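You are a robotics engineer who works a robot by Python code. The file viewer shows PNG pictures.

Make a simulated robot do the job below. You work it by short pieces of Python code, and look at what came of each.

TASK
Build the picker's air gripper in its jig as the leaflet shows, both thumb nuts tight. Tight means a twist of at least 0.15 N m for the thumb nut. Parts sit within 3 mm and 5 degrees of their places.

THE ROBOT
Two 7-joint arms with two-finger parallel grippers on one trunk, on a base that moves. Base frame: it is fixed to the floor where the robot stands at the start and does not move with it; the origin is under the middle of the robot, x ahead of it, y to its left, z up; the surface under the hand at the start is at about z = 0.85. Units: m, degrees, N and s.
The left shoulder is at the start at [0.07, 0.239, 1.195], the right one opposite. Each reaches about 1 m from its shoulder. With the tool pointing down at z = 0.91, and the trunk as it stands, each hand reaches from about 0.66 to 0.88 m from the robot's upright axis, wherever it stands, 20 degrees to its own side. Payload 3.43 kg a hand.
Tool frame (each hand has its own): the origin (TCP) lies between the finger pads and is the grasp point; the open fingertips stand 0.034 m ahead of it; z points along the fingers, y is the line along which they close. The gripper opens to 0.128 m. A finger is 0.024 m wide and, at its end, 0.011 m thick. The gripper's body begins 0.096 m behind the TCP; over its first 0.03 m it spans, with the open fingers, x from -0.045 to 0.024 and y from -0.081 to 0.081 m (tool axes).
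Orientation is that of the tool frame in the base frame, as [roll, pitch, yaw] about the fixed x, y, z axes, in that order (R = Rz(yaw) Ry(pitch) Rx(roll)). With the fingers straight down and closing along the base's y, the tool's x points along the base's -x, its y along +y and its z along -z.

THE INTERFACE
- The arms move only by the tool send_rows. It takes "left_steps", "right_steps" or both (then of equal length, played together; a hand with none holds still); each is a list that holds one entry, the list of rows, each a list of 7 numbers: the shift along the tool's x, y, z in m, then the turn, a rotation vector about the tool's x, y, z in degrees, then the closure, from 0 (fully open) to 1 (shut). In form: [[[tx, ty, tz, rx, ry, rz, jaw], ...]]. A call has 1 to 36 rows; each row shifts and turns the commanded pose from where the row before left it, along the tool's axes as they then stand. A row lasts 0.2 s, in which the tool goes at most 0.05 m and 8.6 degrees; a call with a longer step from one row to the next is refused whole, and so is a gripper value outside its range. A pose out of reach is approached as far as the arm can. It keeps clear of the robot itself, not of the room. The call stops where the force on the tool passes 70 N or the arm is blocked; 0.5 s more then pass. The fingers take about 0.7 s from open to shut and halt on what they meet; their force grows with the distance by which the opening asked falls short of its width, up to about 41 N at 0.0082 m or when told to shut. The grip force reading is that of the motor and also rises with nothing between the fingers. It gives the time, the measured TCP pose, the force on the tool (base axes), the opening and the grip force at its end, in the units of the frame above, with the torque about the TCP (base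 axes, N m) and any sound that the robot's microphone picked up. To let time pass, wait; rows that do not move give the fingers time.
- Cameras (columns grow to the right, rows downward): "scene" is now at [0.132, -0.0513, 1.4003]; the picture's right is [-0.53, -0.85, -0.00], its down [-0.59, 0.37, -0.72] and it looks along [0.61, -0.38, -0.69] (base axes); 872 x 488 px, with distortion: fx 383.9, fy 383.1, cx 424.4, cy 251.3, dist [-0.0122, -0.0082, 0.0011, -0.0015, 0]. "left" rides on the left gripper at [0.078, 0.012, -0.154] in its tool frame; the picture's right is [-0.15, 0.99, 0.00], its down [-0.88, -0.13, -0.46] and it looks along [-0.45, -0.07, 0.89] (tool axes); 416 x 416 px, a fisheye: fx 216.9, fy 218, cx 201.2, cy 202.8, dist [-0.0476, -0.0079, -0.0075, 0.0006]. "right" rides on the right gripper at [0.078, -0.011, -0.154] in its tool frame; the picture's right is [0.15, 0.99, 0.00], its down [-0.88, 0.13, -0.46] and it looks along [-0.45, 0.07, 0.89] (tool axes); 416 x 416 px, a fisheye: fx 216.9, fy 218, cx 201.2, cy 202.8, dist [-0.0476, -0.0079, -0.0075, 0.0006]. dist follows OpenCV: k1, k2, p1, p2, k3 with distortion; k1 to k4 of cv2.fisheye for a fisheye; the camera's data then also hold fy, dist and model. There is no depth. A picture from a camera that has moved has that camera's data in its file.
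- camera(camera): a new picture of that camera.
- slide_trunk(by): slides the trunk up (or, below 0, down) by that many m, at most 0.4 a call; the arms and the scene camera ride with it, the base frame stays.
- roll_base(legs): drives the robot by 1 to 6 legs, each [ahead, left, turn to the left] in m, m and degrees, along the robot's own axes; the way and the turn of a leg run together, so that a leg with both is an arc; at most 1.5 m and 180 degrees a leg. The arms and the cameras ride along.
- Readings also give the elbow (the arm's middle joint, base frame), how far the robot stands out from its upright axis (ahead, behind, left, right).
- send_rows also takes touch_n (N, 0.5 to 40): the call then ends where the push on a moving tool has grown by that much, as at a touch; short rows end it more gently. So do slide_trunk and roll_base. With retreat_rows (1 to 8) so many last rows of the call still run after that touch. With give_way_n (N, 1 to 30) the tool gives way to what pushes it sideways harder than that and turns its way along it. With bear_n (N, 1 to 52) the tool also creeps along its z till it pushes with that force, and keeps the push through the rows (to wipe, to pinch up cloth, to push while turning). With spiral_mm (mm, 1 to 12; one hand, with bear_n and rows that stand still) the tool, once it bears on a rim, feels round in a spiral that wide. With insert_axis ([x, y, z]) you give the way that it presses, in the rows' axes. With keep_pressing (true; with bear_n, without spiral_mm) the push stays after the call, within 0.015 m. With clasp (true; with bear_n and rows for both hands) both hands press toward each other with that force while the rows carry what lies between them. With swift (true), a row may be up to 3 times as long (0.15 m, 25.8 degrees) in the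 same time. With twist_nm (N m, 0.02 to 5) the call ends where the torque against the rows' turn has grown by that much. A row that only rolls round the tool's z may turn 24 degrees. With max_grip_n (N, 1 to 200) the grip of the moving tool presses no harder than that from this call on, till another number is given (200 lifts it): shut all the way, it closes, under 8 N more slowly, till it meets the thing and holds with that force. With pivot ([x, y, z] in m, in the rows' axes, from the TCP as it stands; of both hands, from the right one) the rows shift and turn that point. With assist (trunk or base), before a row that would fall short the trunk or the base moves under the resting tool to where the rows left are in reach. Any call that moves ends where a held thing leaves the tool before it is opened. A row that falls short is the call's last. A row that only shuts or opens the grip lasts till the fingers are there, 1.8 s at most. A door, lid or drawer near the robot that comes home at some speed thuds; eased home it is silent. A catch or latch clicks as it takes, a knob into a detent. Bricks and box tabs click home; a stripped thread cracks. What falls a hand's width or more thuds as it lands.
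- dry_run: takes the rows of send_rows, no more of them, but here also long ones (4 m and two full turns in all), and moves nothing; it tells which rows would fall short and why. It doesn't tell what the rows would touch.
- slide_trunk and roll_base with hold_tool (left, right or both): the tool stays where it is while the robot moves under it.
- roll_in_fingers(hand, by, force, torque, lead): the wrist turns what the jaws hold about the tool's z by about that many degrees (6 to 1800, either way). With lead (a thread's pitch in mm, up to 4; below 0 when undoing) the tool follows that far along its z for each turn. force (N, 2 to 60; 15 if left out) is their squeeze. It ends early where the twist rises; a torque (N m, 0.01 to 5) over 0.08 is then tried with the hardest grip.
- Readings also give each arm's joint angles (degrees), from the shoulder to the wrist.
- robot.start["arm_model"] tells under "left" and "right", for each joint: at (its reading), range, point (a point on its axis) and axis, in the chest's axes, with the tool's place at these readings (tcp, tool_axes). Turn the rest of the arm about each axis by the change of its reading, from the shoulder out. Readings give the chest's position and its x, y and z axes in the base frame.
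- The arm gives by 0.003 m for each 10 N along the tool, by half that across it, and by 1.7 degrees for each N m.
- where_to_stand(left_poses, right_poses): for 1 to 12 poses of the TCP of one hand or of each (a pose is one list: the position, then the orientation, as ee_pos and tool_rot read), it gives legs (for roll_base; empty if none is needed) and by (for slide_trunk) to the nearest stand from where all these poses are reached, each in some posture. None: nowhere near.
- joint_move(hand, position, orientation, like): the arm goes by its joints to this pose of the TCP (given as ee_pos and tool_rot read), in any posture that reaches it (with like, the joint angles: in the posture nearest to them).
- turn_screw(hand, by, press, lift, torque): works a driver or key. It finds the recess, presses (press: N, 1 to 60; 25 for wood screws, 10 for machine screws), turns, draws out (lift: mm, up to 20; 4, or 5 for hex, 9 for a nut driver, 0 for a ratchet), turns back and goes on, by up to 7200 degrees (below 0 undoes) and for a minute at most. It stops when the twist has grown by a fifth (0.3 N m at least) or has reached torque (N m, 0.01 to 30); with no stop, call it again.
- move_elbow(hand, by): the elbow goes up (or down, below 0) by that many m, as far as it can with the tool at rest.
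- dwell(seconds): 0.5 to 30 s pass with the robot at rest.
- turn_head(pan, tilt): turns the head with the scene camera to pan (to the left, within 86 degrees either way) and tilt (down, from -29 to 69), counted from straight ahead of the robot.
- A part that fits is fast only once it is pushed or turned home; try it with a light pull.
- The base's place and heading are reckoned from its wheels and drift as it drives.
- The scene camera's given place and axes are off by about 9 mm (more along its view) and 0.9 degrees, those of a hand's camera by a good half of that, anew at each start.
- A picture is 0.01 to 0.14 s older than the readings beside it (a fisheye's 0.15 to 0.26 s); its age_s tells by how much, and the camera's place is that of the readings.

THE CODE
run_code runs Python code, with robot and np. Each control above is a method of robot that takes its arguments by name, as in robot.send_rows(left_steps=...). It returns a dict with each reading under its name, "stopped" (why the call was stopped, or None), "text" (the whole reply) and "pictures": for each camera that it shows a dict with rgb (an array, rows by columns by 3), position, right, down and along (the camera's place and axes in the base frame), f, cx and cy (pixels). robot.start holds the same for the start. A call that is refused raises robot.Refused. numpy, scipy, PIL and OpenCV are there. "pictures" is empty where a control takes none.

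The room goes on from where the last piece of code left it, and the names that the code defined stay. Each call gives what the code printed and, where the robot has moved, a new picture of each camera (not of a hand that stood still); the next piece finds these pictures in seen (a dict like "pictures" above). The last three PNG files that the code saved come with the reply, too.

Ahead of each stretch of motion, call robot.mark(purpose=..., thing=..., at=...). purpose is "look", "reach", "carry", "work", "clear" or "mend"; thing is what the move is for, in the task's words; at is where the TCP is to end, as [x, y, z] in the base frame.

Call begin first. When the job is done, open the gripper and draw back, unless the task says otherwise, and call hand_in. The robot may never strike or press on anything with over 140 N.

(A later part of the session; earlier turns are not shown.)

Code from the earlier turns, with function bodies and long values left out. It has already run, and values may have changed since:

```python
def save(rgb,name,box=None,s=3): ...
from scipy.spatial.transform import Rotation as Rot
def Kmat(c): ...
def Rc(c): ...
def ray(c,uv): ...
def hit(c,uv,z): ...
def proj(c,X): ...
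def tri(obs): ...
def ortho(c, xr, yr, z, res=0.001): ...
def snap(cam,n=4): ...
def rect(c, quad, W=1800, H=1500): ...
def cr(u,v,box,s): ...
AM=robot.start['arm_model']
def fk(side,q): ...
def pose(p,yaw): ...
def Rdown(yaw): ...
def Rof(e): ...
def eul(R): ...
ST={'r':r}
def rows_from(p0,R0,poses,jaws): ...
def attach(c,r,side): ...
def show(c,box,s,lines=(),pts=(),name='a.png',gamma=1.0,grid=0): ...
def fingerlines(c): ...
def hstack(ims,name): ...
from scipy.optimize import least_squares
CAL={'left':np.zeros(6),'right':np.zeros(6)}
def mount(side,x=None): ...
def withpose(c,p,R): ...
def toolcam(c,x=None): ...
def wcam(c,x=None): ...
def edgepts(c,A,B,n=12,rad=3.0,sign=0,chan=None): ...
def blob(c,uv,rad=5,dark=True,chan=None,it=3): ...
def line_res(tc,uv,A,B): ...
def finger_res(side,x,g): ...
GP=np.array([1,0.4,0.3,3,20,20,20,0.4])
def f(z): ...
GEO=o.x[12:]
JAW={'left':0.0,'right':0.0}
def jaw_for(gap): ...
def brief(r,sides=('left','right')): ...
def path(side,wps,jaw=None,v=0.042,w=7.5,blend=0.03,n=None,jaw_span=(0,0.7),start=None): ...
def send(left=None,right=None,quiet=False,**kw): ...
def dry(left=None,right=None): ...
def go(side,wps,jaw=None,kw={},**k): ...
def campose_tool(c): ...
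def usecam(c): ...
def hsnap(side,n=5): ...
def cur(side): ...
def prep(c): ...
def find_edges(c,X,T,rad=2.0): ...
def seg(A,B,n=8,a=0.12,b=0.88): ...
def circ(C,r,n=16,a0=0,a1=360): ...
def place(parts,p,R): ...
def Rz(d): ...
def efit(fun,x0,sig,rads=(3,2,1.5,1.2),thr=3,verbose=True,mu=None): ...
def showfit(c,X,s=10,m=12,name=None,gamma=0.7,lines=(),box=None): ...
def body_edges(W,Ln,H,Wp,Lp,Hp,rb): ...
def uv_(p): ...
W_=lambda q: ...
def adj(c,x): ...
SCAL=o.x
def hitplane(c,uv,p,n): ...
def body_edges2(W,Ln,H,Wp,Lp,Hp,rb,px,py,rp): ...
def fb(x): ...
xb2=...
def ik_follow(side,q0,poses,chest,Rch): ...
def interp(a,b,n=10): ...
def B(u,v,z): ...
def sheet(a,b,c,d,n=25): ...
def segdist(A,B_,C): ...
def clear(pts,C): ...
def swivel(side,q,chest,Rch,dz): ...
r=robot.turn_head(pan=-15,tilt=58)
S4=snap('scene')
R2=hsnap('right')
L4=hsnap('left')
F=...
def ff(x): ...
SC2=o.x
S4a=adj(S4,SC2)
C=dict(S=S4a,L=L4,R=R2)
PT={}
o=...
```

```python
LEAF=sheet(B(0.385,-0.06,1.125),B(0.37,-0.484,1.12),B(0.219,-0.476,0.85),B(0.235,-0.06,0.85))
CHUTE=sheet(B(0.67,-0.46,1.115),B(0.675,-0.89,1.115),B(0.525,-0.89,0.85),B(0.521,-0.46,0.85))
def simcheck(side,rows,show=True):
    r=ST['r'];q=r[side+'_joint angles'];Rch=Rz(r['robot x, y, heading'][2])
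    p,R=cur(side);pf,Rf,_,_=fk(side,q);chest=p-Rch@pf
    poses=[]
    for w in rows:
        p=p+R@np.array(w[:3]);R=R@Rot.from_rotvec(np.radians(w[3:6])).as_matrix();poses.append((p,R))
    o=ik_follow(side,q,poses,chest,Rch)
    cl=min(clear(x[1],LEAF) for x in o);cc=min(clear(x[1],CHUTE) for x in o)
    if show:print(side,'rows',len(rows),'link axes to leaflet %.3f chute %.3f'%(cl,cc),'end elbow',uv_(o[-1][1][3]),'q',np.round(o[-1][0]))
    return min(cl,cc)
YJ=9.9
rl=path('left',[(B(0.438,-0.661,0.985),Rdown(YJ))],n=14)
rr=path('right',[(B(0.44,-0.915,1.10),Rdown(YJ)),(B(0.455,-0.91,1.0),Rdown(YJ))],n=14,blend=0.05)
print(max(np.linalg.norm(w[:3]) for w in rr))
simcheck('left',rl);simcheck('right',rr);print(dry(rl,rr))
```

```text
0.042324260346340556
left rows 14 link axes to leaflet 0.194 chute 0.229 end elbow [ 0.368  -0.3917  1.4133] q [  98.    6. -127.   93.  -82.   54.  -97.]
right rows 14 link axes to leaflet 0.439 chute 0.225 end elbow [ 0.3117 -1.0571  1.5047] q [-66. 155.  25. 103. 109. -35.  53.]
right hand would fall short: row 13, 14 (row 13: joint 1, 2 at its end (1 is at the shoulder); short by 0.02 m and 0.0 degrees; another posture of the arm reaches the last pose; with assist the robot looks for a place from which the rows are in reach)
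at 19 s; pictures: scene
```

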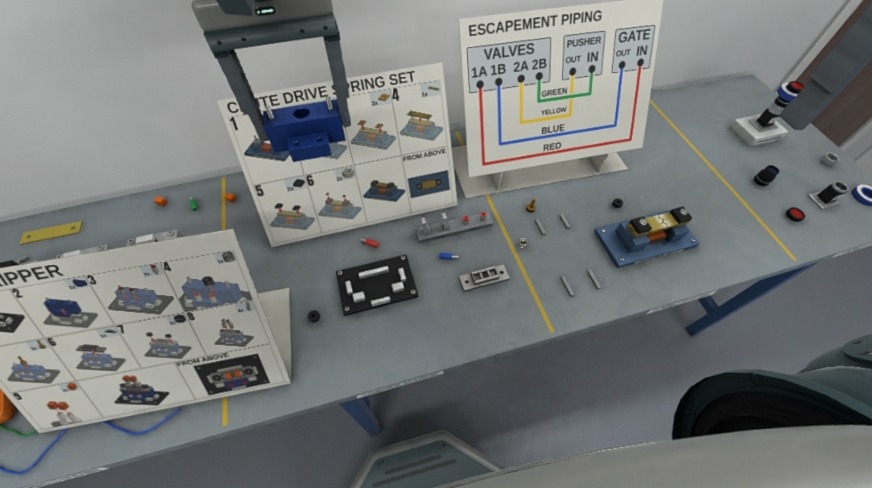

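```python
def chest_of(side):
    r=ST['r'];q=r[side+'_joint angles'];Rch=Rz(r['robot x, y, heading'][2]);p,R=cur(side);pf,_,_,_=fk(side,q);return p-Rch@pf,Rch
chR,RchR=chest_of('right');rng=np.array(AM['right']['range'])
qR=np.array(ST['r']['right_joint angles'])
tgt=(B(0.40,-0.93,1.08),Rdown(YJ))
rs=np.random.RandomState(0);sol=[]
for i in range(150):
    q0=rs.uniform(rng[:,0],rng[:,1]);q,pts,e=ik_follow('right',q0,[tgt]*3,chR,RchR)[-1]
    q=(q+180)%360-180
    if e<1e-3 and (q>rng[:,0]).all() and (q<rng[:,1]).all(): sol.append((q,uv_(pts[3])))
sol.sort(key=lambda s:np.abs(s[0]-qR).max())
for q,e in sol[:40]:print(np.round(q),e,round(np.abs(q-qR).max()))
```

```text
[ 80.  54. -86. 117.  83. -89.  61.] [ 0.2155 -1.2133  1.3246] 71
[ 71.  53. -73. 117.  80. -96.  60.] [ 0.2114 -1.2091  1.2864] 71
[ 80.  54. -86. 117.  83. -89.  61.] [ 0.2158 -1.2134  1.327 ] 71
[ 68.  52. -69. 117.  79. -98.  60.] [ 0.2101 -1.2067  1.2739] 71
[ 66.  52. -68. 117.  79. -99.  60.] [ 0.2096 -1.2053  1.268 ] 72
[  60.   50.  -59.  117.   76. -105.   59.] [ 0.2069 -1.1966  1.2385] 74
[  60.   50.  -58.  117.   76. -105.   59.] [ 0.2068 -1.1961  1.2371] 74
[  55.   48.  -51.  117.   74. -110.   57.] [ 0.2048 -1.1859  1.212 ] 76
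[  53.   46.  -48.  117.   73. -112.   56.] [ 0.2039 -1.1796  1.1993] 77
[  53.   46.  -48.  117.   73. -112.   56.] [ 0.2038 -1.1792  1.1985] 78
[  52.   46.  -46.  117.   72. -113.   56.] [ 0.2035 -1.1765  1.1934] 78
[  51.   45.  -45.  117.   72. -114.   56.] [ 0.2033 -1.1745  1.1899] 79
[-55. 146.  27. 117. 104. -43.  58.] [ 0.2525 -1.1157  1.5571] 79
[-55. 146.  27. 117. 104. -43.  58.] [ 0.2524 -1.1162  1.5567] 79
[-64. 135.  44. 117.  96. -58.  62.] [ 0.2394 -1.1708  1.491 ] 88
[  94.   53. -105.  117.   87.  -78.   62.] [ 0.223  -1.2098  1.3852] 90
[  99.   52. -112.  117.   89.  -75.   62.] [ 0.2259 -1.2057  1.4056] 97
[ 102.   51. -116.  117.   90.  -72.   62.] [ 0.2281 -1.2017  1.4209] 101
[ 108.   49. -124.  117.   92.  -67.   62.] [ 0.2322 -1.1923  1.448 ] 109
[ 115.   45. -135.  117.   96.  -59.   62.] [ 0.2389 -1.1723  1.4885] 120
[ 119.   42. -142.  117.   98.  -53.   61.] [ 0.2435 -1.1557  1.5133] 127
[ -56.  144.   29.  117.  -77.   45. -121.] [ 0.2506 -1.125   1.5484] 199
[ -60.  139.   37.  117.  -81.   52. -119.] [ 0.2443 -1.1527  1.5173] 204
[ 119.   42. -141.  117.  -82.   54. -119.] [ 0.2428 -1.1582  1.5099] 204
[ 118.   42. -140.  117.  -82.   55. -119.] [ 0.2424 -1.1599  1.5075] 205
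[ 118.   43. -140.  117.  -83.   55. -119.] [ 0.2419 -1.1617  1.5049] 205
[ 115.   45. -135.  117.  -85.   59. -118.] [ 0.2385 -1.1737  1.4859] 207
[ 105.   50. -120.  117.  -89.   70. -118.] [ 0.2298 -1.1979  1.433 ] 211
[ 104.   51. -118.  117.  -90.   71. -118.] [ 0.2291 -1.1997  1.4274] 212
[ 101.   52. -114.  117.  -91.   73. -118.] [ 0.2269 -1.2039  1.4128] 213
[ 100.   52. -113.  117.  -91.   74. -118.] [ 0.2264 -1.2049  1.409 ] 213
[  66.   52.  -67.  117. -101.  100. -120.] [ 0.2095 -1.205   1.2667] 224
[  59.   49.  -57.  117. -104.  106. -122.] [ 0.2064 -1.1941  1.2318] 227
[  58.   49.  -57.  117. -104.  106. -122.] [ 0.2063 -1.1935  1.2302] 227
[  53.   46.  -48.  117. -108.  112. -124.] [ 0.2038 -1.1789  1.1979] 230
at 19 s; pictures: none, as the robot has not moved
```

```python
qg=[s[0] for s in sol if abs(s[0][0]-94)<1.5 and s[0][4]>0][0]
for t in np.linspace(0,1,9):
    p,R,pts,_=fk('right',qR+(qg-qR)*t);print(uv_(RchR@p+chR),np.round((RchR@R)[:,2],2),uv_(RchR@pts[3]+chR))
seq=[(B(0.464,-0.92,0.90),YJ),(B(0.34,-0.661,0.92),YJ),(B(0.385,-0.985,0.885),YJ),(B(0.37,-0.661,0.93),YJ),(B(0.47,-1.04,0.9),YJ),(B(0.328,-0.876,0.885),YJ+90),(B(0.37,-0.661,0.935),YJ+90),(B(0.333,-0.532,0.887),YJ+90),(B(0.37,-0.623,0.95),YJ+90),(B(0.429,-1.24,0.887),YJ+90),(B(0.37,-0.70,0.95),YJ+90),(B(0.462,-0.784,0.93),YJ),(B(0.37,-0.661,1.0),YJ)]
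q=qg;last=tgt
for p,y in seq:
    o=ik_follow('right',q,interp(last,(p,Rdown(y))),chR,RchR);q=o[-1][0];last=(p,Rdown(y));print(uv_(p),np.round(q),uv_(o[-1][1][3]),round(clear(o[-1][1],LEAF),3))
```

```text
[ 0.2014 -1.158   1.3373] [ 0. -0. -1.] [-0.1252 -1.2461  1.5948]
[ 0.2085 -1.1704  1.2838] [ 0.01  0.11 -0.99] [-0.1261 -1.2799  1.5275]
[ 0.227  -1.1615  1.2286] [ 0.    0.21 -0.98] [-0.1067 -1.3026  1.4626]
[ 0.2543 -1.1339  1.1787] [-0.02  0.28 -0.96] [-0.069  -1.3137  1.4066]
[ 0.2861 -1.0927  1.1384] [-0.05  0.31 -0.95] [-0.0169 -1.3133  1.3646]
[ 0.3179 -1.0447  1.1093] [-0.08  0.29 -0.95] [ 0.0444 -1.3018  1.3407]
[ 0.3472 -0.9972  1.0907] [-0.09  0.23 -0.97] [ 0.1088 -1.2799  1.3365]
[ 0.3738 -0.9571  1.081 ] [-0.07  0.13 -0.99] [ 0.1703 -1.2488  1.352 ]
[ 0.4  -0.93  1.08] [-0. -0. -1.] [ 0.223  -1.2098  1.3852]
[ 0.464 -0.92   0.9  ] [  78.   42. -109.   94.   78.  -64.   55.] [ 0.2706 -1.1501  1.2911] 0.446
[ 0.34  -0.661  0.92 ] [  76.   17. -108.  108.   69.  -74.   95.] [ 0.3444 -0.9833  1.2582] 0.179
[ 0.385 -0.985  0.885] [  78.   53. -115.  106.   72.  -60.   58.] [ 0.2107 -1.2129  1.3   ] 0.501
[ 0.37  -0.661  0.93 ] [  78.   17. -107.  104.   73.  -73.   91.] [ 0.3484 -0.9815  1.2719] 0.177
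[ 0.47 -1.04  0.9 ] [  79.   51. -111.   88.   83.  -61.   39.] [ 0.2249 -1.2016  1.304 ] 0.565
[ 0.328 -0.876  0.885] [  80.   43. -122.  117.   63.  -61.   -8.] [ 0.2664 -1.1572  1.2985] 0.394
[ 0.37  -0.661  0.935] [  82.   16. -112.  105.   75.  -69.    2.] [ 0.3558 -0.9736  1.2994] 0.177
[ 0.333 -0.532  0.887] [  75.   -2. -112.   92.   73.  -70.    8.] [ 0.3514 -0.8454  1.2489] 0.05
[ 0.37  -0.623  0.95 ] [  82.   11. -110.  102.   78.  -71.    3.] [ 0.3622 -0.9401  1.3034] 0.139
[ 0.429 -1.24   0.887] [  80.   63. -118.   74.   96.  -54.  -81.] [ 0.1541 -1.2555  1.3196] 0.639
[ 0.37 -0.7   0.95] [  84.   21. -113.  109.   76.  -69.    1.] [ 0.3485 -1.0115  1.3161] 0.216
[ 0.462 -0.784  0.93 ] [  78.   29. -105.   95.   78.  -70.   68.] [ 0.3212 -1.0674  1.2852] 0.314
[ 0.37  -0.661  1.   ] [  82.   18. -102.  109.   78.  -78.   92.] [ 0.3535 -0.9906  1.3097] 0.187
at 19 s; pictures: none, as the robot has not moved
```

```python
robot.mark(purpose='carry',thing='body of the air gripper',at=[float(x) for x in B(0.375,-0.661,0.913)])
r=go('left',[(B(0.438,-0.661,0.985),Rdown(YJ))])
L5=hsnap('left',8);print(uv_(L5['tp']),eul(L5['tR']))
show(L5,(120,40,280,170),10,name='a.png',grid=10,gamma=0.8)
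```

```text
t 21.3 stopped None
left p [0.5348, -0.584, 0.9837] rot [-179.9, 0.2, -170.0] F [0.2, 0.2, -4.2] T [0.05, -0.01, 0.01] gap 0.0981 gf 40.5 
   q [97.7, 6.1, -125.9, 93.2, -83.2, 54.6, -96.1] elbow [0.4191, -0.3278, 1.415]
  >> left joints allow a turn about the tool's z of: [70.0, -280.0]
[ 0.4384 -0.6612  0.9836] [-179.8973    0.1087 -169.918 ]
at 21 s; pictures: scene, left, a.png
```

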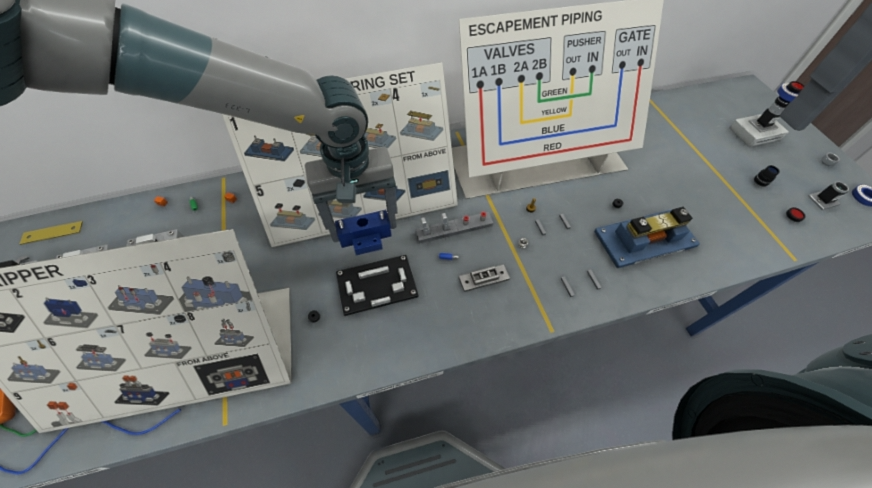

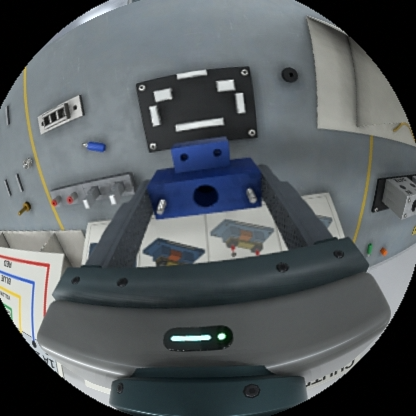

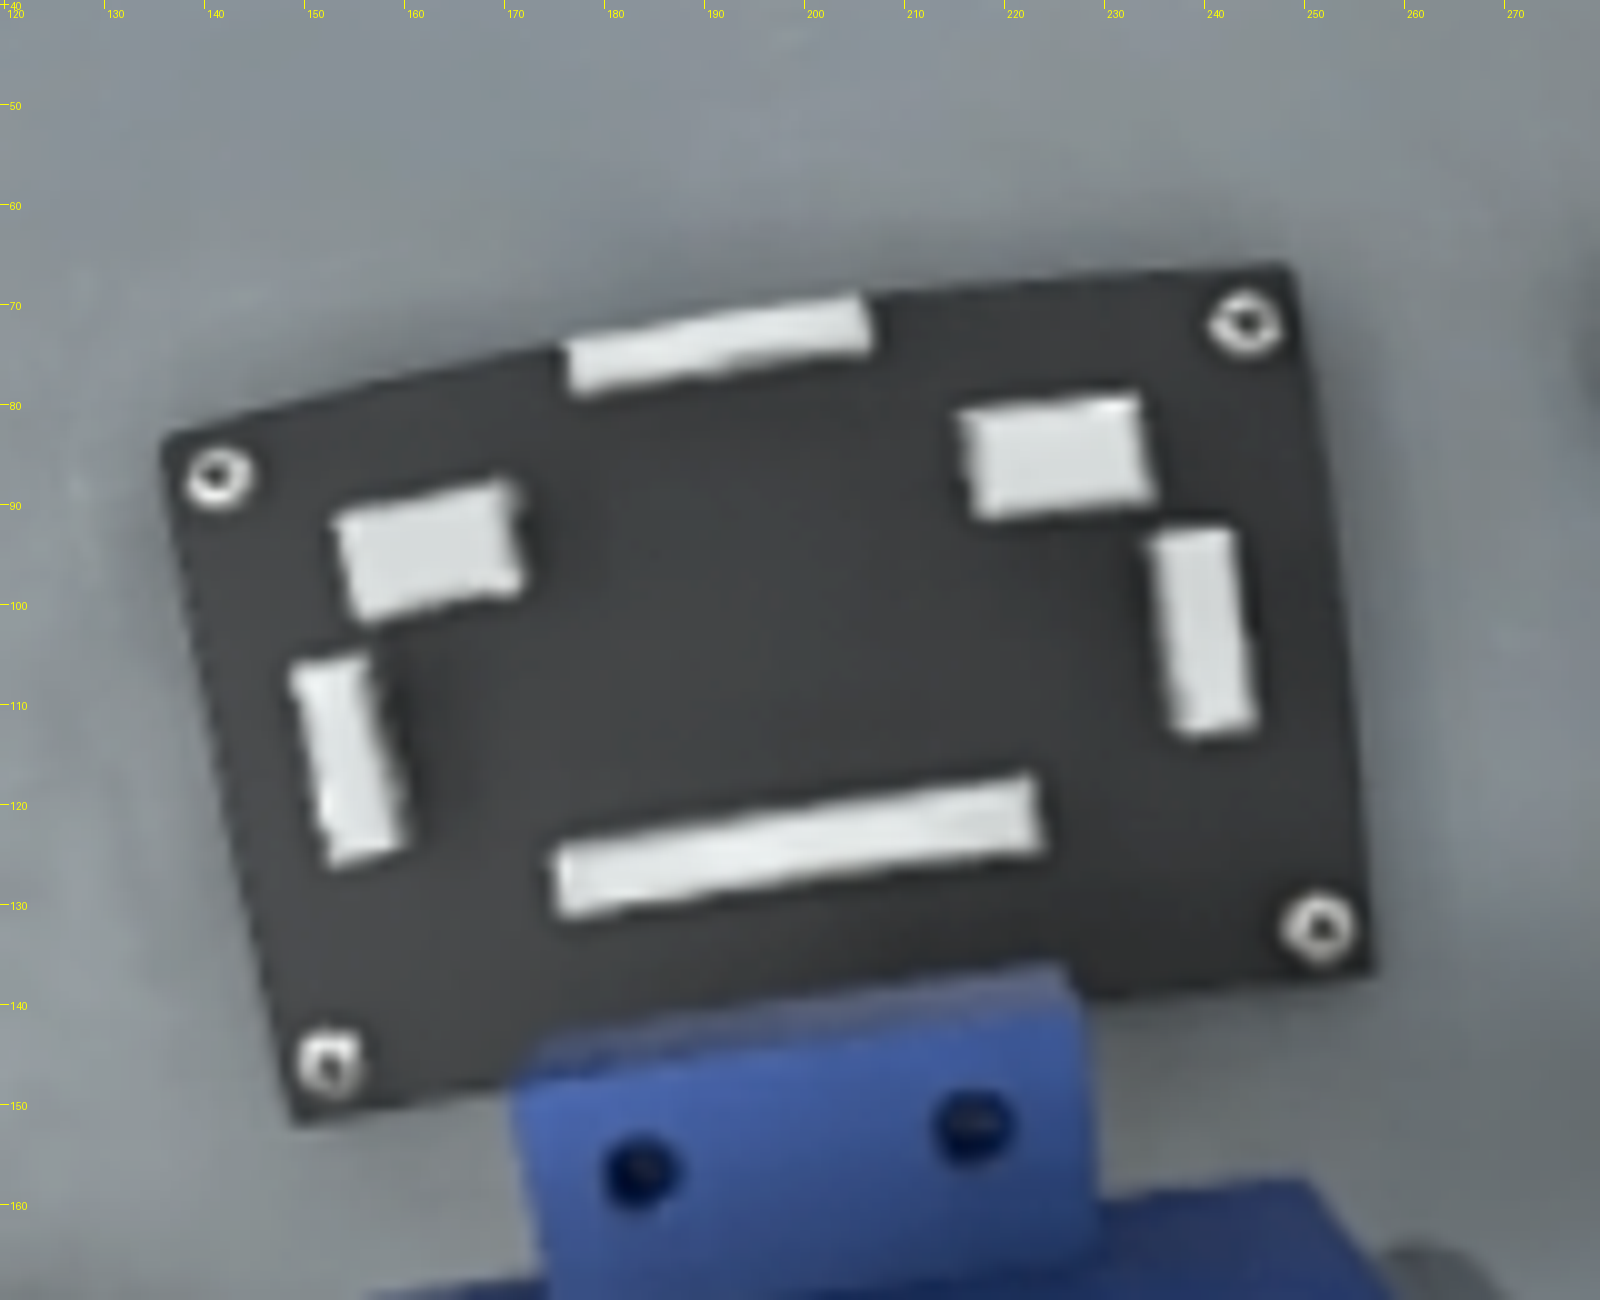

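```python
CAMS={'L4':L4,'L5':L5,'R2':R2,'S4':S4}
OBS={}
for n,o in F.items():
    if n in('spring','piston','ptop','nut1','nut2'):continue
    OBS[n]={{'S':'S4','L':'L4','R':'R2'}[k]:(np.array(u,float),0.5) for k,u in o.items()}
for n,u in dict(sFL=(244.1,71.8),sFR=(141.4,87.2),sBL=(251.6,132.2),sBR=(152.6,145.8)).items():
    OBS[n]['L5']=(np.array(u),0.25)
for n in('chL','chR'):
    u=blob(L5,proj(L5,PT[n]),3.5);print(n,u,proj(L5,PT[n]));OBS[n]['L5']=(u,0.4)
for n in('f1','f2'):
    u=blob(L5,proj(L5,PT[n]),5,dark=False,chan=(1,-0.5,-0.5));print(n,u,proj(L5,PT[n]));OBS[n]['L5']=(u,0.6)
SCD={'S4':SC2}
def ba(verbose=True):
    global GEO
    names=[n for n in OBS if len(OBS[n])>1];sk=[k for k in CAMS if k[0]=='S']
    def cams(z):
        C={}
        for k,c in CAMS.items():
            if k[0]=='S': i=20+6*sk.index(k);C[k]=adj(c,z[i:i+6])
            else: C[k]=wcam(c,z[:6] if k[0]=='L' else z[6:12])
        return C
    z0=np.r_[CAL['left'],CAL['right'],GEO,np.concatenate([SCD.get(k,SC2) for k in sk])];n0=len(z0)
    C=cams(z0);X0=np.array([tri([(C[k],u) for k,(u,s) in OBS[n].items()])[0] for n in names])
    per={k:[(i,*OBS[n][k]) for i,n in enumerate(names) if k in OBS[n]] for k in CAMS}
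    per={k:(np.array([a for a,_,_ in v]),np.array([a for _,a,_ in v]),np.array([a for _,_,a in v])) for k,v in per.items() if v}
    def f(z):
        C=cams(z);X=X0+z[n0:].reshape(-1,3)*1e-3
        out=[((proj(C[k],X[i])-u)/s[:,None]).ravel() for k,(i,u,s) in per.items()]
        return np.r_[np.concatenate(out),finger_res('left',z[:6],z[12:20]),finger_res('right',z[6:12],z[12:20]),z[:3]/3,z[3:6]/0.3,z[6:9]/3,z[9:12]/0.3,z[12:20]/GP,
            np.concatenate([(z[20+6*j:26+6*j]-SC2)/[5,5,5,.5,.5,.5] for j in range(len(sk))])]
    o=least_squares(f,np.r_[z0,np.zeros(X0.size)],loss='soft_l1');z=o.x
    CAL['left'],CAL['right'],GEO=z[:6],z[6:12],z[12:20]
    for j,k in enumerate(sk):SCD[k]=z[20+6*j:26+6*j]
    C=cams(z);X=X0+z[n0:].reshape(-1,3)*1e-3;sd=np.sqrt(np.diag(np.linalg.inv(o.jac.T@o.jac)))
    for n,x in zip(names,X):PT[n]=x
    if verbose:
        print('L',z[:6],'R',z[6:12]);print('sd',sd[:12])
        for i,n in enumerate(names):print(n,uv_(X[i]),np.round(sd[n0+3*i:n0+3*i+3],2),{k:tuple(np.round(proj(C[k],X[i])-u,1).tolist()) for k,(u,s) in OBS[n].items()})
    return C
C=ba();L5=C['L5']
cj=np.mean([PT[k] for k in('sFL','sFR','sBL','sBR')],0);d=PT['sFL']+PT['sBL']-PT['sFR']-PT['sBR'];YJ=np.degrees(np.arctan2(d[1],d[0]))-90;print(uv_(cj),YJ)
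def jigxy(p): return (np.array(p)-cj)@Rz(YJ)
G=dict(back=[(175,124.5),(222.8,117),(224.2,124.7),(175.7,131.4)],right=[(148.6,106),(156,105),(160,124),(152.8,126.3)],left=[(234.8,93),(242.8,92.2),(245.2,112.3),(237.3,113.5)],fr=[(153,91),(170.6,87.3),(172,99),(155.3,102)],fl=[(215.6,80.5),(233.4,78.8),(235.2,89.6),(217.3,91.5)],front=[(176,73.6),(205.4,68.8),(207,74.4),(177,79.2)])
for k,v in G.items():print(k,np.round(jigxy(hit(L5,v,0.868))[:,:2]*1000,1).tolist())
```

```text
chL [ 74.4782 107.2973] [ 74.3454 105.4292]
chR [ 46.1974 121.3311] [ 41.2439 121.4303]
f1 [ 69.325  199.5864] [ 68.0552 198.707 ]
f2 [ 53.0134 203.1234] [ 52.1621 202.1175]
L [-0.0545 -3.1853  0.1617  0.3561 -0.7946 -0.0659] R [ 4.0972 -3.6272  0.1925  0.484   0.1126 -0.0194]
sd [0.4712 0.3137 0.9855 0.0733 0.1139 0.1169 0.477  0.4203 0.9869 0.0968 0.1104 0.1316]
sFL [ 0.3305 -0.5976  0.8609] [0.71 0.73 2.92] {'S4': (0.3, 0.1), 'L4': (-0.6, 0.1), 'L5': (0.1, 0.0)}
sFR [ 0.3331 -0.7285  0.8602] [0.63 0.68 2.18] {'S4': (-0.0, -0.0), 'L4': (-0.4, 0.7), 'R2': (-0.0, -0.0), 'L5': (0.0, -0.1)}
sBL [ 0.412  -0.5958  0.8612] [0.87 0.93 3.65] {'S4': (0.2, 0.1), 'L4': (-0.1, -0.2), 'L5': (0.0, 0.0)}
sBR [ 0.4146 -0.727   0.8602] [0.87 0.63 2.61] {'S4': (-0.1, -0.1), 'L4': (0.1, 0.3), 'R2': (-0.1, -0.0), 'L5': (-0.0, -0.0)}
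chL [ 0.3301 -0.8392  0.8534] [1.19 1.13 2.17] {'S4': (-0.0, -0.4), 'L4': (-0.2, 0.5), 'R2': (-0.3, 0.1), 'L5': (0.1, -0.6)}
chR [ 0.3306 -0.9139  0.8514] [1.26 1.62 3.66] {'S4': (-0.7, 0.8), 'L4': (0.7, 0.2), 'R2': (-0.1, -0.5), 'L5': (-3.1, 0.2)}
f1 [ 0.4669 -0.881   0.876 ] [1.78 1.65 3.02] {'S4': (0.0, -0.1), 'L4': (0.3, 0.2), 'L5': (-0.2, -0.3)}
f2 [ 0.4671 -0.9206  0.8778] [1.43 1.22 2.21] {'S4': (0.0, -0.3), 'L4': (0.2, 0.2), 'R2': (-0.0, 0.0), 'L5': (-0.1, -0.6)}
j1 [ 0.4638 -0.7849  0.9044] [2.05 1.18 3.73] {'S4': (-0.0, 0.0), 'L4': (-0.0, 0.0)}
j2 [ 0.465  -0.8299  0.9041] [2.16 1.4  3.82] {'S4': (0.1, -0.1), 'L4': (0.1, -0.1)}
tape [ 0.1884 -0.9627  0.8468] [1.36 1.37 2.77] {'S4': (-0.0, 0.2), 'L4': (-0.1, 0.3), 'R2': (0.1, 0.0)}
[ 0.3725 -0.6622  0.8606] 10.050584056662188
back [[17.2, -29.8], [16.3, 29.9], [26.3, 30.4], [26.1, -30.5]]
right [[-13.1, -58.6], [-12.3, -49.0], [13.0, -48.4], [14.1, -58.1]]
left [[-12.9, 48.5], [-13.2, 58.6], [12.9, 58.5], [13.6, 48.4]]
fr [[-31.2, -49.7], [-31.2, -27.4], [-15.9, -28.1], [-16.3, -49.2]]
fl [[-31.3, 27.5], [-31.5, 49.3], [-17.3, 49.6], [-16.9, 27.5]]
front [[-47.8, -18.2], [-48.2, 17.5], [-40.6, 18.4], [-40.2, -18.1]]
at 21 s; pictures: none, as the robot has not moved
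```

```python
del OBS['chR']['L5'];C=ba(False);L5=C['L5']
cj=np.mean([PT[k] for k in('sFL','sFR','sBL','sBR')],0);d=PT['sFL']+PT['sBL']-PT['sFR']-PT['sBR'];YJ=np.degrees(np.arctan2(d[1],d[0]))-90;print(uv_(cj),YJ,CAL)
BD=xb2[4:14].copy()
RTB=Rdown(0).T  # body axes in tool
def fin(x):
    E=body_edges2(*BD);R=Rot.from_rotvec(np.radians(x[3:6])).as_matrix()@RTB
    return [(toolcam(L5),*place(E,x[:3],R))]
xi=efit(fin,[-0.0034,0,0.0544,0,0,0],[.002,.001,.001,.2,1,.3])
tb=xi[:3];Rtb=Rot.from_rotvec(np.radians(xi[3:6])).as_matrix()@RTB
Rt=Rdown(YJ)
pt=np.array([cj[0],cj[1],0.877])-Rt@tb
print(uv_(pt))
r=go('left',[(pt+[0,0,0.022],Rt),(pt,Rt)],v=0.025,blend=0.015)
L6=hsnap('left',8);print(uv_(L6['tp']),eul(L6['tR']))
show(L6,(115,100,290,235),9,name='a.png',grid=10,gamma=0.8)
```

```text
[ 0.3726 -0.6622  0.8609] 10.020667995205088 {'left': array([-0.0404, -3.0804,  0.2178,  0.3863, -0.8036, -0.0487]), 'right': array([ 4.1574, -3.7787,  0.2764,  0.4484,  0.0756, -0.0503])}
x [-0.0039 -0.0001  0.0541 -0.0111 -0.5034 -0.0361] 
sd [0.0001 0.0001 0.0002 0.1654 0.1682 0.1057] rms px 0.33 n 125 / 126
[ 0.3687 -0.6622  0.9311]
t 23.0 stopped None
left p [0.4682, -0.5955, 0.9318] rot [-180.0, -0.3, -170.4] F [1.0, 0.3, -4.1] T [-0.01, 0.0, -0.02] gap 0.0981 gf 40.5 
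   q [93.7, 5.3, -127.9, 101.9, -94.4, 52.5, -82.3] elbow [0.4241, -0.3301, 1.3749]
  >> left joints allow a turn about the tool's z of: [90.0, -260.0]
[ 0.3687 -0.6618  0.932 ] [ 179.9274   -0.4652 -170.4124]
at 23 s; pictures: scene, left, a.png
```

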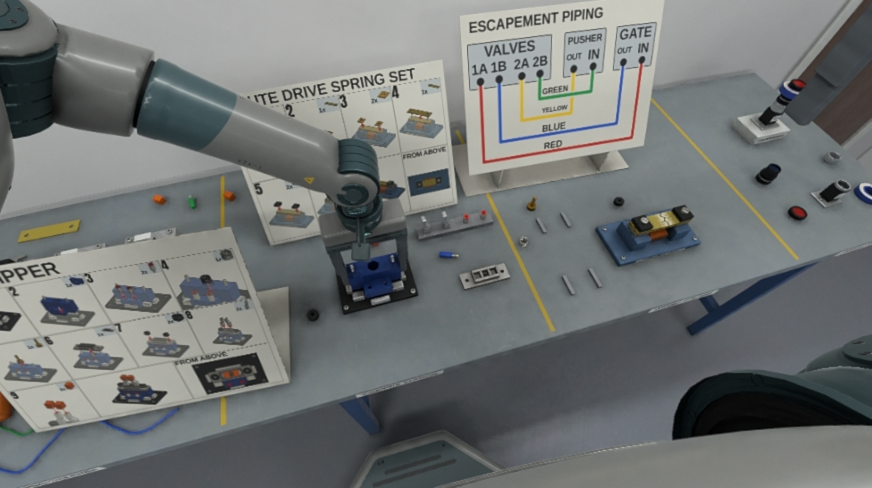

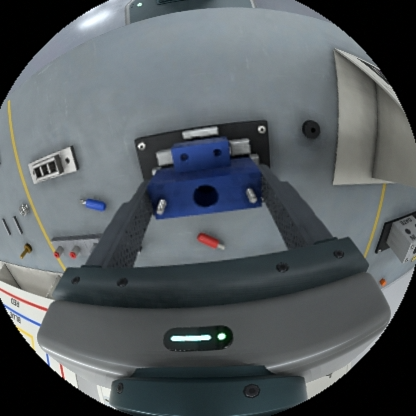

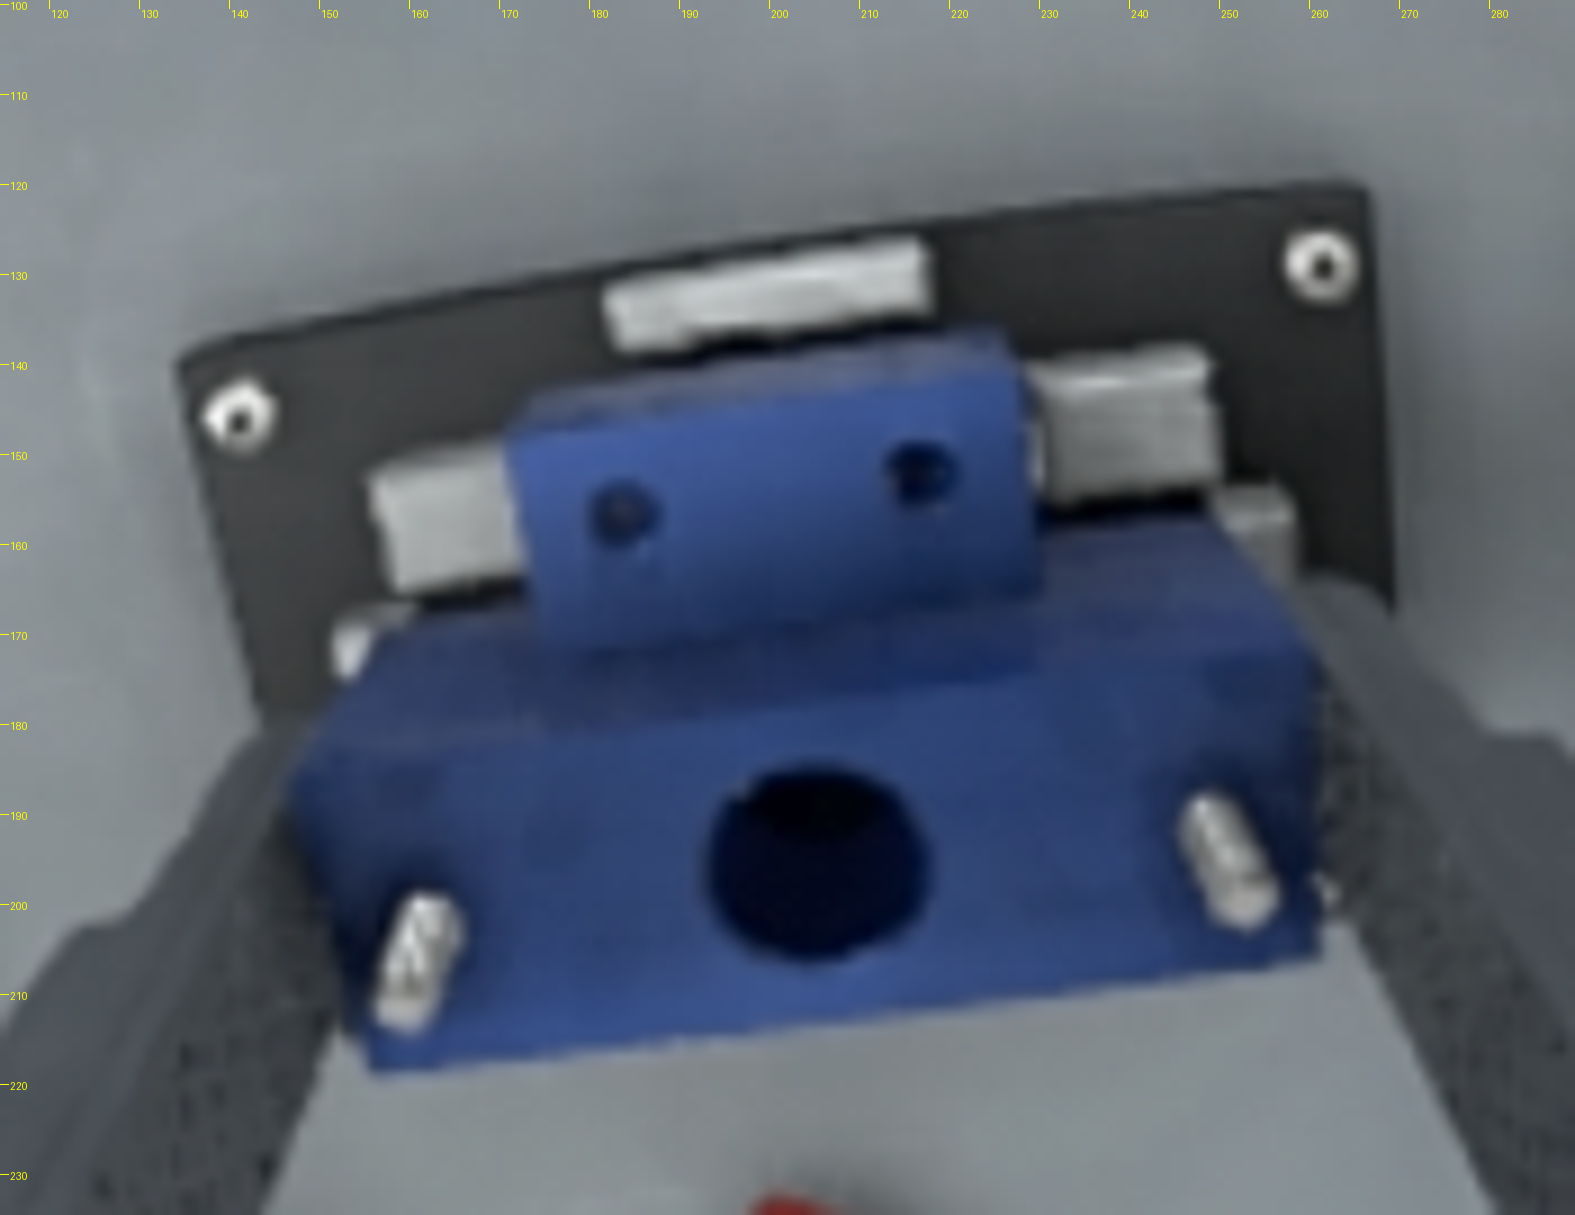

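```python
CAMS['L6']=L6
OBS['sFL']['L6']=(np.array([261.4,128.9]),0.25);OBS['sFR']['L6']=(np.array([141.2,145.7]),0.25)
for n in('f1','f2'):
    u=blob(L6,proj(L6,PT[n]),5,dark=False,chan=(1,-0.5,-0.5));print(n,u,proj(L6,PT[n]));OBS[n]['L6']=(u,0.6)
u=blob(L6,proj(L6,PT['chL']),3.5);print(u,proj(L6,PT['chL']));OBS['chL']['L6']=(u,0.4)
C=ba();L5,L6=C['L5'],C['L6']
cj=np.mean([PT[k] for k in('sFL','sFR','sBL','sBR')],0);d=PT['sFL']+PT['sBL']-PT['sFR']-PT['sBR'];YJ=np.degrees(np.arctan2(d[1],d[0]))-90;print(uv_(cj),YJ)
def fin(x):
    E=body_edges2(*BD);R=Rot.from_rotvec(np.radians(x[3:6])).as_matrix()@RTB
    return [(toolcam(L5),*place(E,x[:3],R)),(toolcam(L6),*place(E,x[:3],R))]
xi=efit(fin,[-0.0034,0,0.0544,0,0,0],[.002,.001,.001,.2,1,.3]);tb=xi[:3]
print('body bottom in jig frame',jigxy(L6['tp']+L6['tR']@tb))
for z in(0.866,0.870):
    print(z,np.round(jigxy(hit(L6,[(158.5,165.3),(172,163.3),(230,155.5),(250,154),(183,138.7),(218,133.8),(155.7,152.5),(250,146),(152,169),(258.3,156)],z))[:,:2]*1000,1).tolist())
```

```text
f1 [ 72.2786 254.7951] [ 72.2149 256.203 ]
f2 [ 56.1972 254.8826] [ 55.6803 256.6009]
[ 66.8662 160.222 ] [ 66.0714 162.3723]
L [-0.267  -3.2197 -0.109   0.2671 -0.7234  0.0178] R [ 3.6918 -3.3585 -0.1494  0.5688  0.2991  0.0152]
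sd [0.4644 0.3167 0.9748 0.0701 0.1083 0.1196 0.4753 0.4199 0.9762 0.0938 0.1075 0.1332]
sFL [ 0.33   -0.5953  0.8586] [0.57 0.87 2.05] {'S4': (-0.2, 0.1), 'L4': (-0.0, 0.1), 'L5': (1.1, -0.1), 'L6': (-0.7, 0.1)}
sFR [ 0.3323 -0.7282  0.8547] [0.72 0.71 2.33] {'S4': (0.0, 0.6), 'L4': (-0.0, 0.7), 'R2': (-0.3, -0.4), 'L5': (1.1, -0.3), 'L6': (-0.3, 0.3)}
sBL [ 0.4125 -0.5947  0.8579] [0.84 0.86 3.34] {'S4': (0.3, 0.0), 'L4': (0.0, 0.1), 'L5': (0.0, -0.0)}
sBR [ 0.4148 -0.7273  0.8578] [0.91 0.65 2.67] {'S4': (0.1, -0.4), 'L4': (-0.1, 0.5), 'R2': (-0.2, 0.2), 'L5': (0.0, -0.1)}
chL [ 0.3283 -0.8393  0.8506] [1.03 1.1  2.  ] {'S4': (-0.0, -0.0), 'L4': (-0.2, 0.2), 'R2': (-0.3, -0.1), 'L5': (0.6, -1.5), 'L6': (-0.2, 0.4)}
chR [ 0.3288 -0.915   0.8531] [1.42 1.17 2.65] {'S4': (-0.2, 0.0), 'L4': (-0.2, 0.2), 'R2': (0.1, -0.3)}
f1 [ 0.4665 -0.882   0.8735] [1.7  1.44 2.33] {'S4': (0.1, -0.1), 'L4': (0.1, 0.2), 'L5': (-0.0, -0.9), 'L6': (0.1, 0.3)}
f2 [ 0.4664 -0.9215  0.875 ] [1.42 1.17 1.97] {'S4': (-0.0, -0.1), 'L4': (0.2, 0.1), 'R2': (-0.2, -0.0), 'L5': (0.2, -1.3), 'L6': (-0.3, 0.5)}
j1 [ 0.4635 -0.7851  0.9024] [2.02 1.15 3.63] {'S4': (-0.0, 0.0), 'L4': (-0.0, 0.0)}
j2 [ 0.4647 -0.8303  0.9019] [2.12 1.34 3.67] {'S4': (0.1, -0.1), 'L4': (0.1, -0.1)}
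tape [ 0.1862 -0.9632  0.8447] [1.29 1.28 2.72] {'S4': (-0.2, 0.0), 'L4': (-0.2, 0.2), 'R2': (0.1, -0.2)}
[ 0.3724 -0.6613  0.8572] 9.877932188570682
x [-0.0037  0.      0.054  -0.1069 -0.2505  0.0148] 
sd [0.0001 0.0001 0.0002 0.1649 0.123  0.0875] rms px 0.36 n 246 / 252
body bottom in jig frame [-0.0004 -0.0003  0.0207]
0.866 [[-18.4, -48.0], [-18.0, -33.0], [-17.4, 29.2], [-16.4, 50.8], [-42.4, -16.6], [-42.2, 19.6], [-32.9, -48.0], [-25.2, 51.6], [-15.5, -56.1], [-13.2, 59.9]]
0.87 [[-19.5, -47.0], [-19.1, -32.2], [-18.5, 28.8], [-17.6, 50.1], [-43.1, -16.2], [-42.8, 19.4], [-33.8, -46.9], [-26.2, 50.8], [-16.7, -55.0], [-14.4, 59.0]]
at 23 s; pictures: none, as the robot has not moved
```

```python
S5=snap('scene');print(S4['position'],S4['along'],S4['right']);print(S5['position'],S5['along'],S5['right']);print(ST['r']['chest position'],ST['r']['chest axes'],ST['r']['robot x, y, heading'],ST['r']['head pan, tilt'])
for n,u in(('nut2',(617,202.5)),('nut1',(313.3,315.5))):
    a=blob(S4,u,8);b=blob(S5,u,8);print(a,b,uv_(hit(adj(S4,SCD['S4']),a,0.856)),uv_(hit(adj(S5,SCD['S4']),b,0.856)))
ZS=0.859
s5=hit(L5,[OBS[k]['L5'][0] for k in('sFL','sFR','sBL','sBR')],ZS);print(np.round(jigxy(s5)*1000,1))
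s6=hit(L6,[OBS[k]['L6'][0] for k in('sFL','sFR')],ZS);print(np.round(jigxy(s6)*1000,1))
print('nut1',[np.round(jigxy(hit(c,blob(c,u,r_),0.857))*1000,1) for c,u,r_ in((L4,(231,79.8),7),(L5,(290,74),11),(L6,(311,129),12))])
```

```text
[ 0.0979 -0.6589  1.5592] [ 0.5246 -0.0576 -0.8494] [-0.1104 -0.9939 -0.0008]
[ 0.0981 -0.6593  1.5535] [ 0.5245 -0.0573 -0.8495] [-0.1103 -0.9939 -0.001 ]
[-0.0273, -0.6575, 1.3686] [[0.9885, 0.1509, -0.0034], [-0.1509, 0.9886, 0.0019], [0.0036, -0.0014, 1.0]] [-0.0336, -0.6586, 8.7] [-15.0, 57.9]
[616.7643 203.2844] [618.0353 201.7577] [ 0.4258 -1.2373  0.856 ] [ 0.4256 -1.2377  0.856 ]
[313.5168 316.2221] [312.5652 314.8064] [ 0.3311 -0.532   0.856 ] [ 0.3318 -0.5319  0.856 ]
[[-41.1  65.2   1.8]
 [-40.7 -66.5   1.8]
 [ 41.   65.7   1.8]
 [ 41.2 -66.4   1.8]]
[[-41.4  67.5   1.8]
 [-42.3 -64.3   1.8]]
nut1 [array([-38.6, 131.6,  -0.2]), array([-37.3, 128.1,  -0.2]), array([-37.4, 129.8,  -0.2])]
at 23 s; pictures: none, as the robot has not moved
```

```python
Rtb=Rot.from_rotvec(np.radians(xi[3:6])).as_matrix()@RTB
Rb=L6['tR']@Rtb;print('body tilt',Rot.from_matrix(Rz(YJ).T@Rb).as_rotvec(degrees=True))
def rel(side,dw,jaw=None,n=1,rotw=None):
    """rows for a shift given in base axes"""
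    p,R=cur(side);j=JAW[side] if jaw is None else jaw
    rv=np.zeros(3) if rotw is None else R.T@np.array(rotw,float)
    t=R.T@np.array(dw,float)
    return [[float(x) for x in(*(t/n),*(rv/n),j)] for _ in range(n)]
tilt=Rot.from_matrix(Rb@Rz(YJ-0.39).T).as_rotvec(degrees=True);print(tilt)
rot=-0.6*tilt*[1,1,0]
comp=-np.cross(np.radians(rot),L6['tR']@tb)
rows=rel('left',Rz(YJ)@[-0.00045,0.0019,-0.004]+comp,rotw=rot)+rel('left',[0,0,-0.022],n=7)
r=send(left=rows,touch_n=8)
L7=hsnap('left',8);print(uv_(L7['tp']),eul(L7['tR']),'bottom',jigxy(L7['tp']+L7['tR']@tb)+[0,0,cj[2]])
show(L7,(115,100,290,235),9,name='a.png',grid=10,gamma=0.8)
```

```text
body tilt [ 0.18    0.2143 -0.3059]
[0.1414 0.2415 0.0841]
t 25.1 stopped stopped in row 8 (left hand): the force on the tool changed by as much as was asked; the commanded pose now lies on the row's line, as far along as the tool got
left p [0.4657, -0.5949, 0.915] rot [-179.7, 0.0, -170.5] F [-1.9, -1.0, -2.8] T [-0.14, 0.06, -0.02] gap 0.0981 gf 40.5 
   q [89.3, 7.0, -125.5, 100.8, -98.7, 54.9, -82.2] elbow [0.4185, -0.3173, 1.3484]
  >> left joints allow a turn about the tool's z of: [90.0, -260.0]
  >> stopped in row 8 (left hand): the force on the tool changed by as much as was asked; the commanded pose now lies on the row's line, as far along as the tool got
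[ 0.3682 -0.6616  0.9157] [-179.6662   -0.0261 -170.4013] bottom [-0.0005 -0.0005  0.8617]
at 25 s; pictures: scene, left, a.png
```

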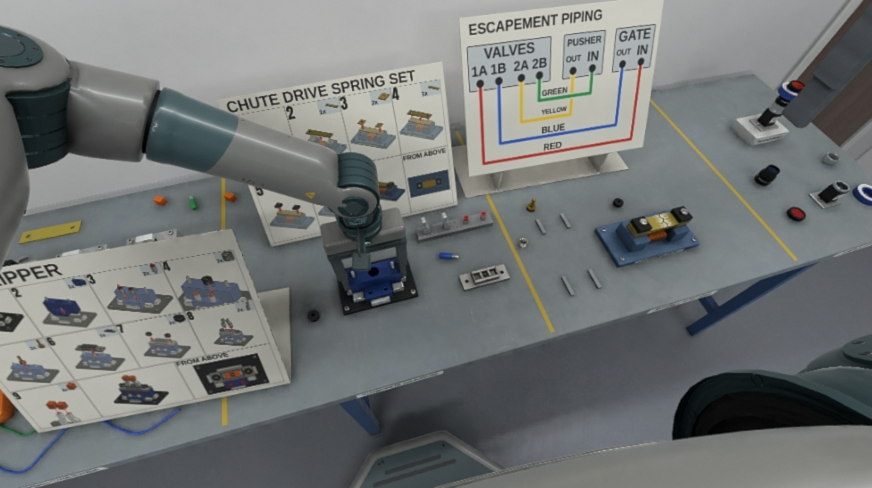

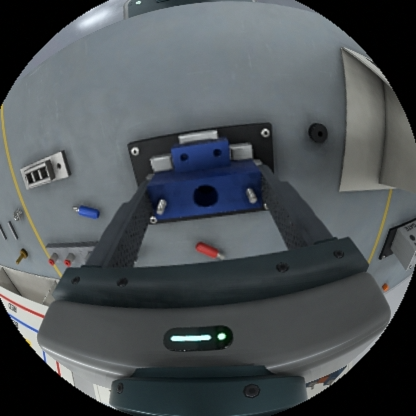

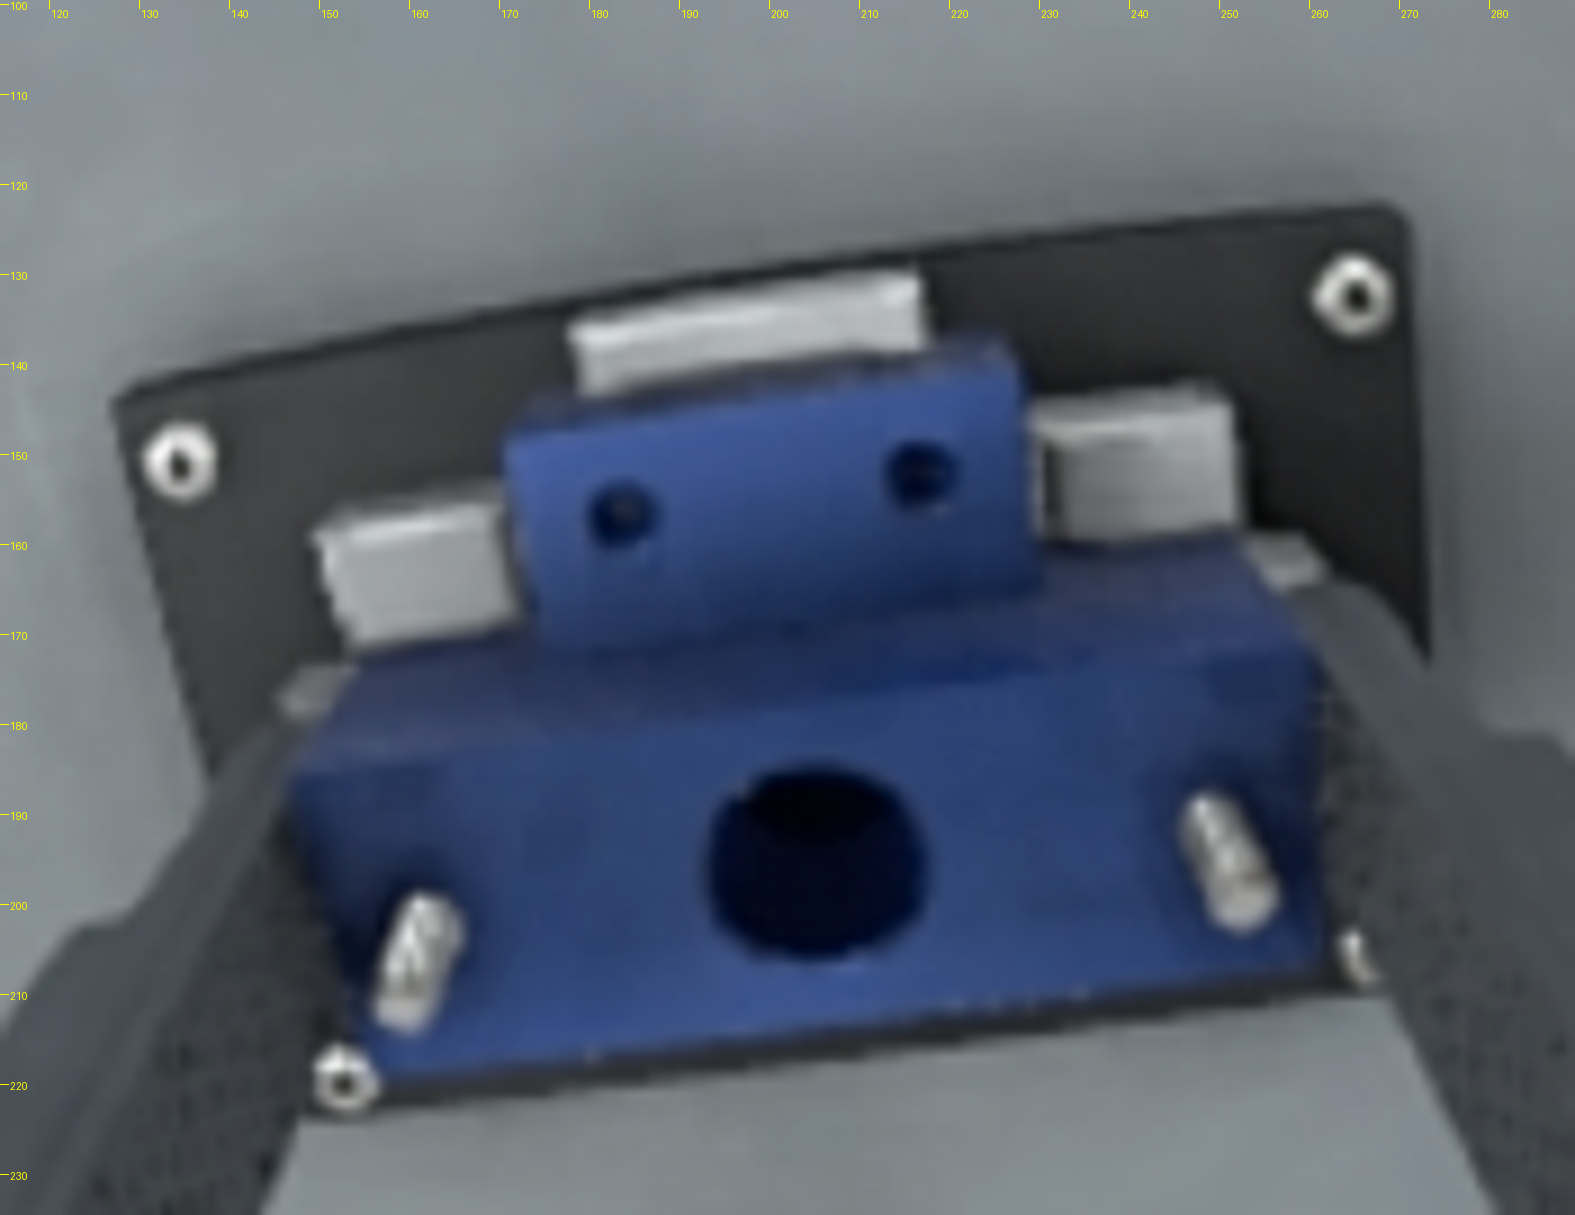

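```python
for z in(0.857,0.860,0.863):
    s7=jigxy(hit(L7,[(265,132.3),(134.5,150.7),(152.9,219.5)],z))*1000;print(z,np.round(s7[:,:2],1).tolist(),np.linalg.norm(s7[0]-s7[1]))
robot.mark(purpose='work',thing='body of the air gripper',at=[float(x) for x in L7['tp']])
r=send(left=[[0,0,0,0,0,0,1.0]]*3,bear_n=10)
p,R=cur('left');print(uv_(p),'bottom',jigxy(p+R@tb)+[0,0,cj[2]])
```

```text
0.857 [[-40.2, 66.9], [-40.9, -68.6], [43.5, -69.1]] 135.48755201955345
0.86 [[-40.8, 66.0], [-41.5, -67.5], [41.7, -68.0]] 133.57773081288332
0.863 [[-41.4, 65.2], [-42.1, -66.4], [40.0, -66.9]] 131.6679096062132
t 25.9 stopped None
left p [0.4657, -0.5947, 0.9149] rot [-179.6, -0.1, -170.4] F [-1.7, -0.7, 6.5] T [0.14, 0.2, 0.11] gap 0.0981 gf 40.7 
   q [89.1, 7.0, -125.5, 100.5, -98.6, 54.8, -82.6] elbow [0.4185, -0.3173, 1.3484]
  >> left joints allow a turn about the tool's z of: [90.0, -260.0]
[ 0.3683 -0.6599  0.9141] bottom [-0.0006  0.0012  0.8601]
at 26 s; pictures: scene
```

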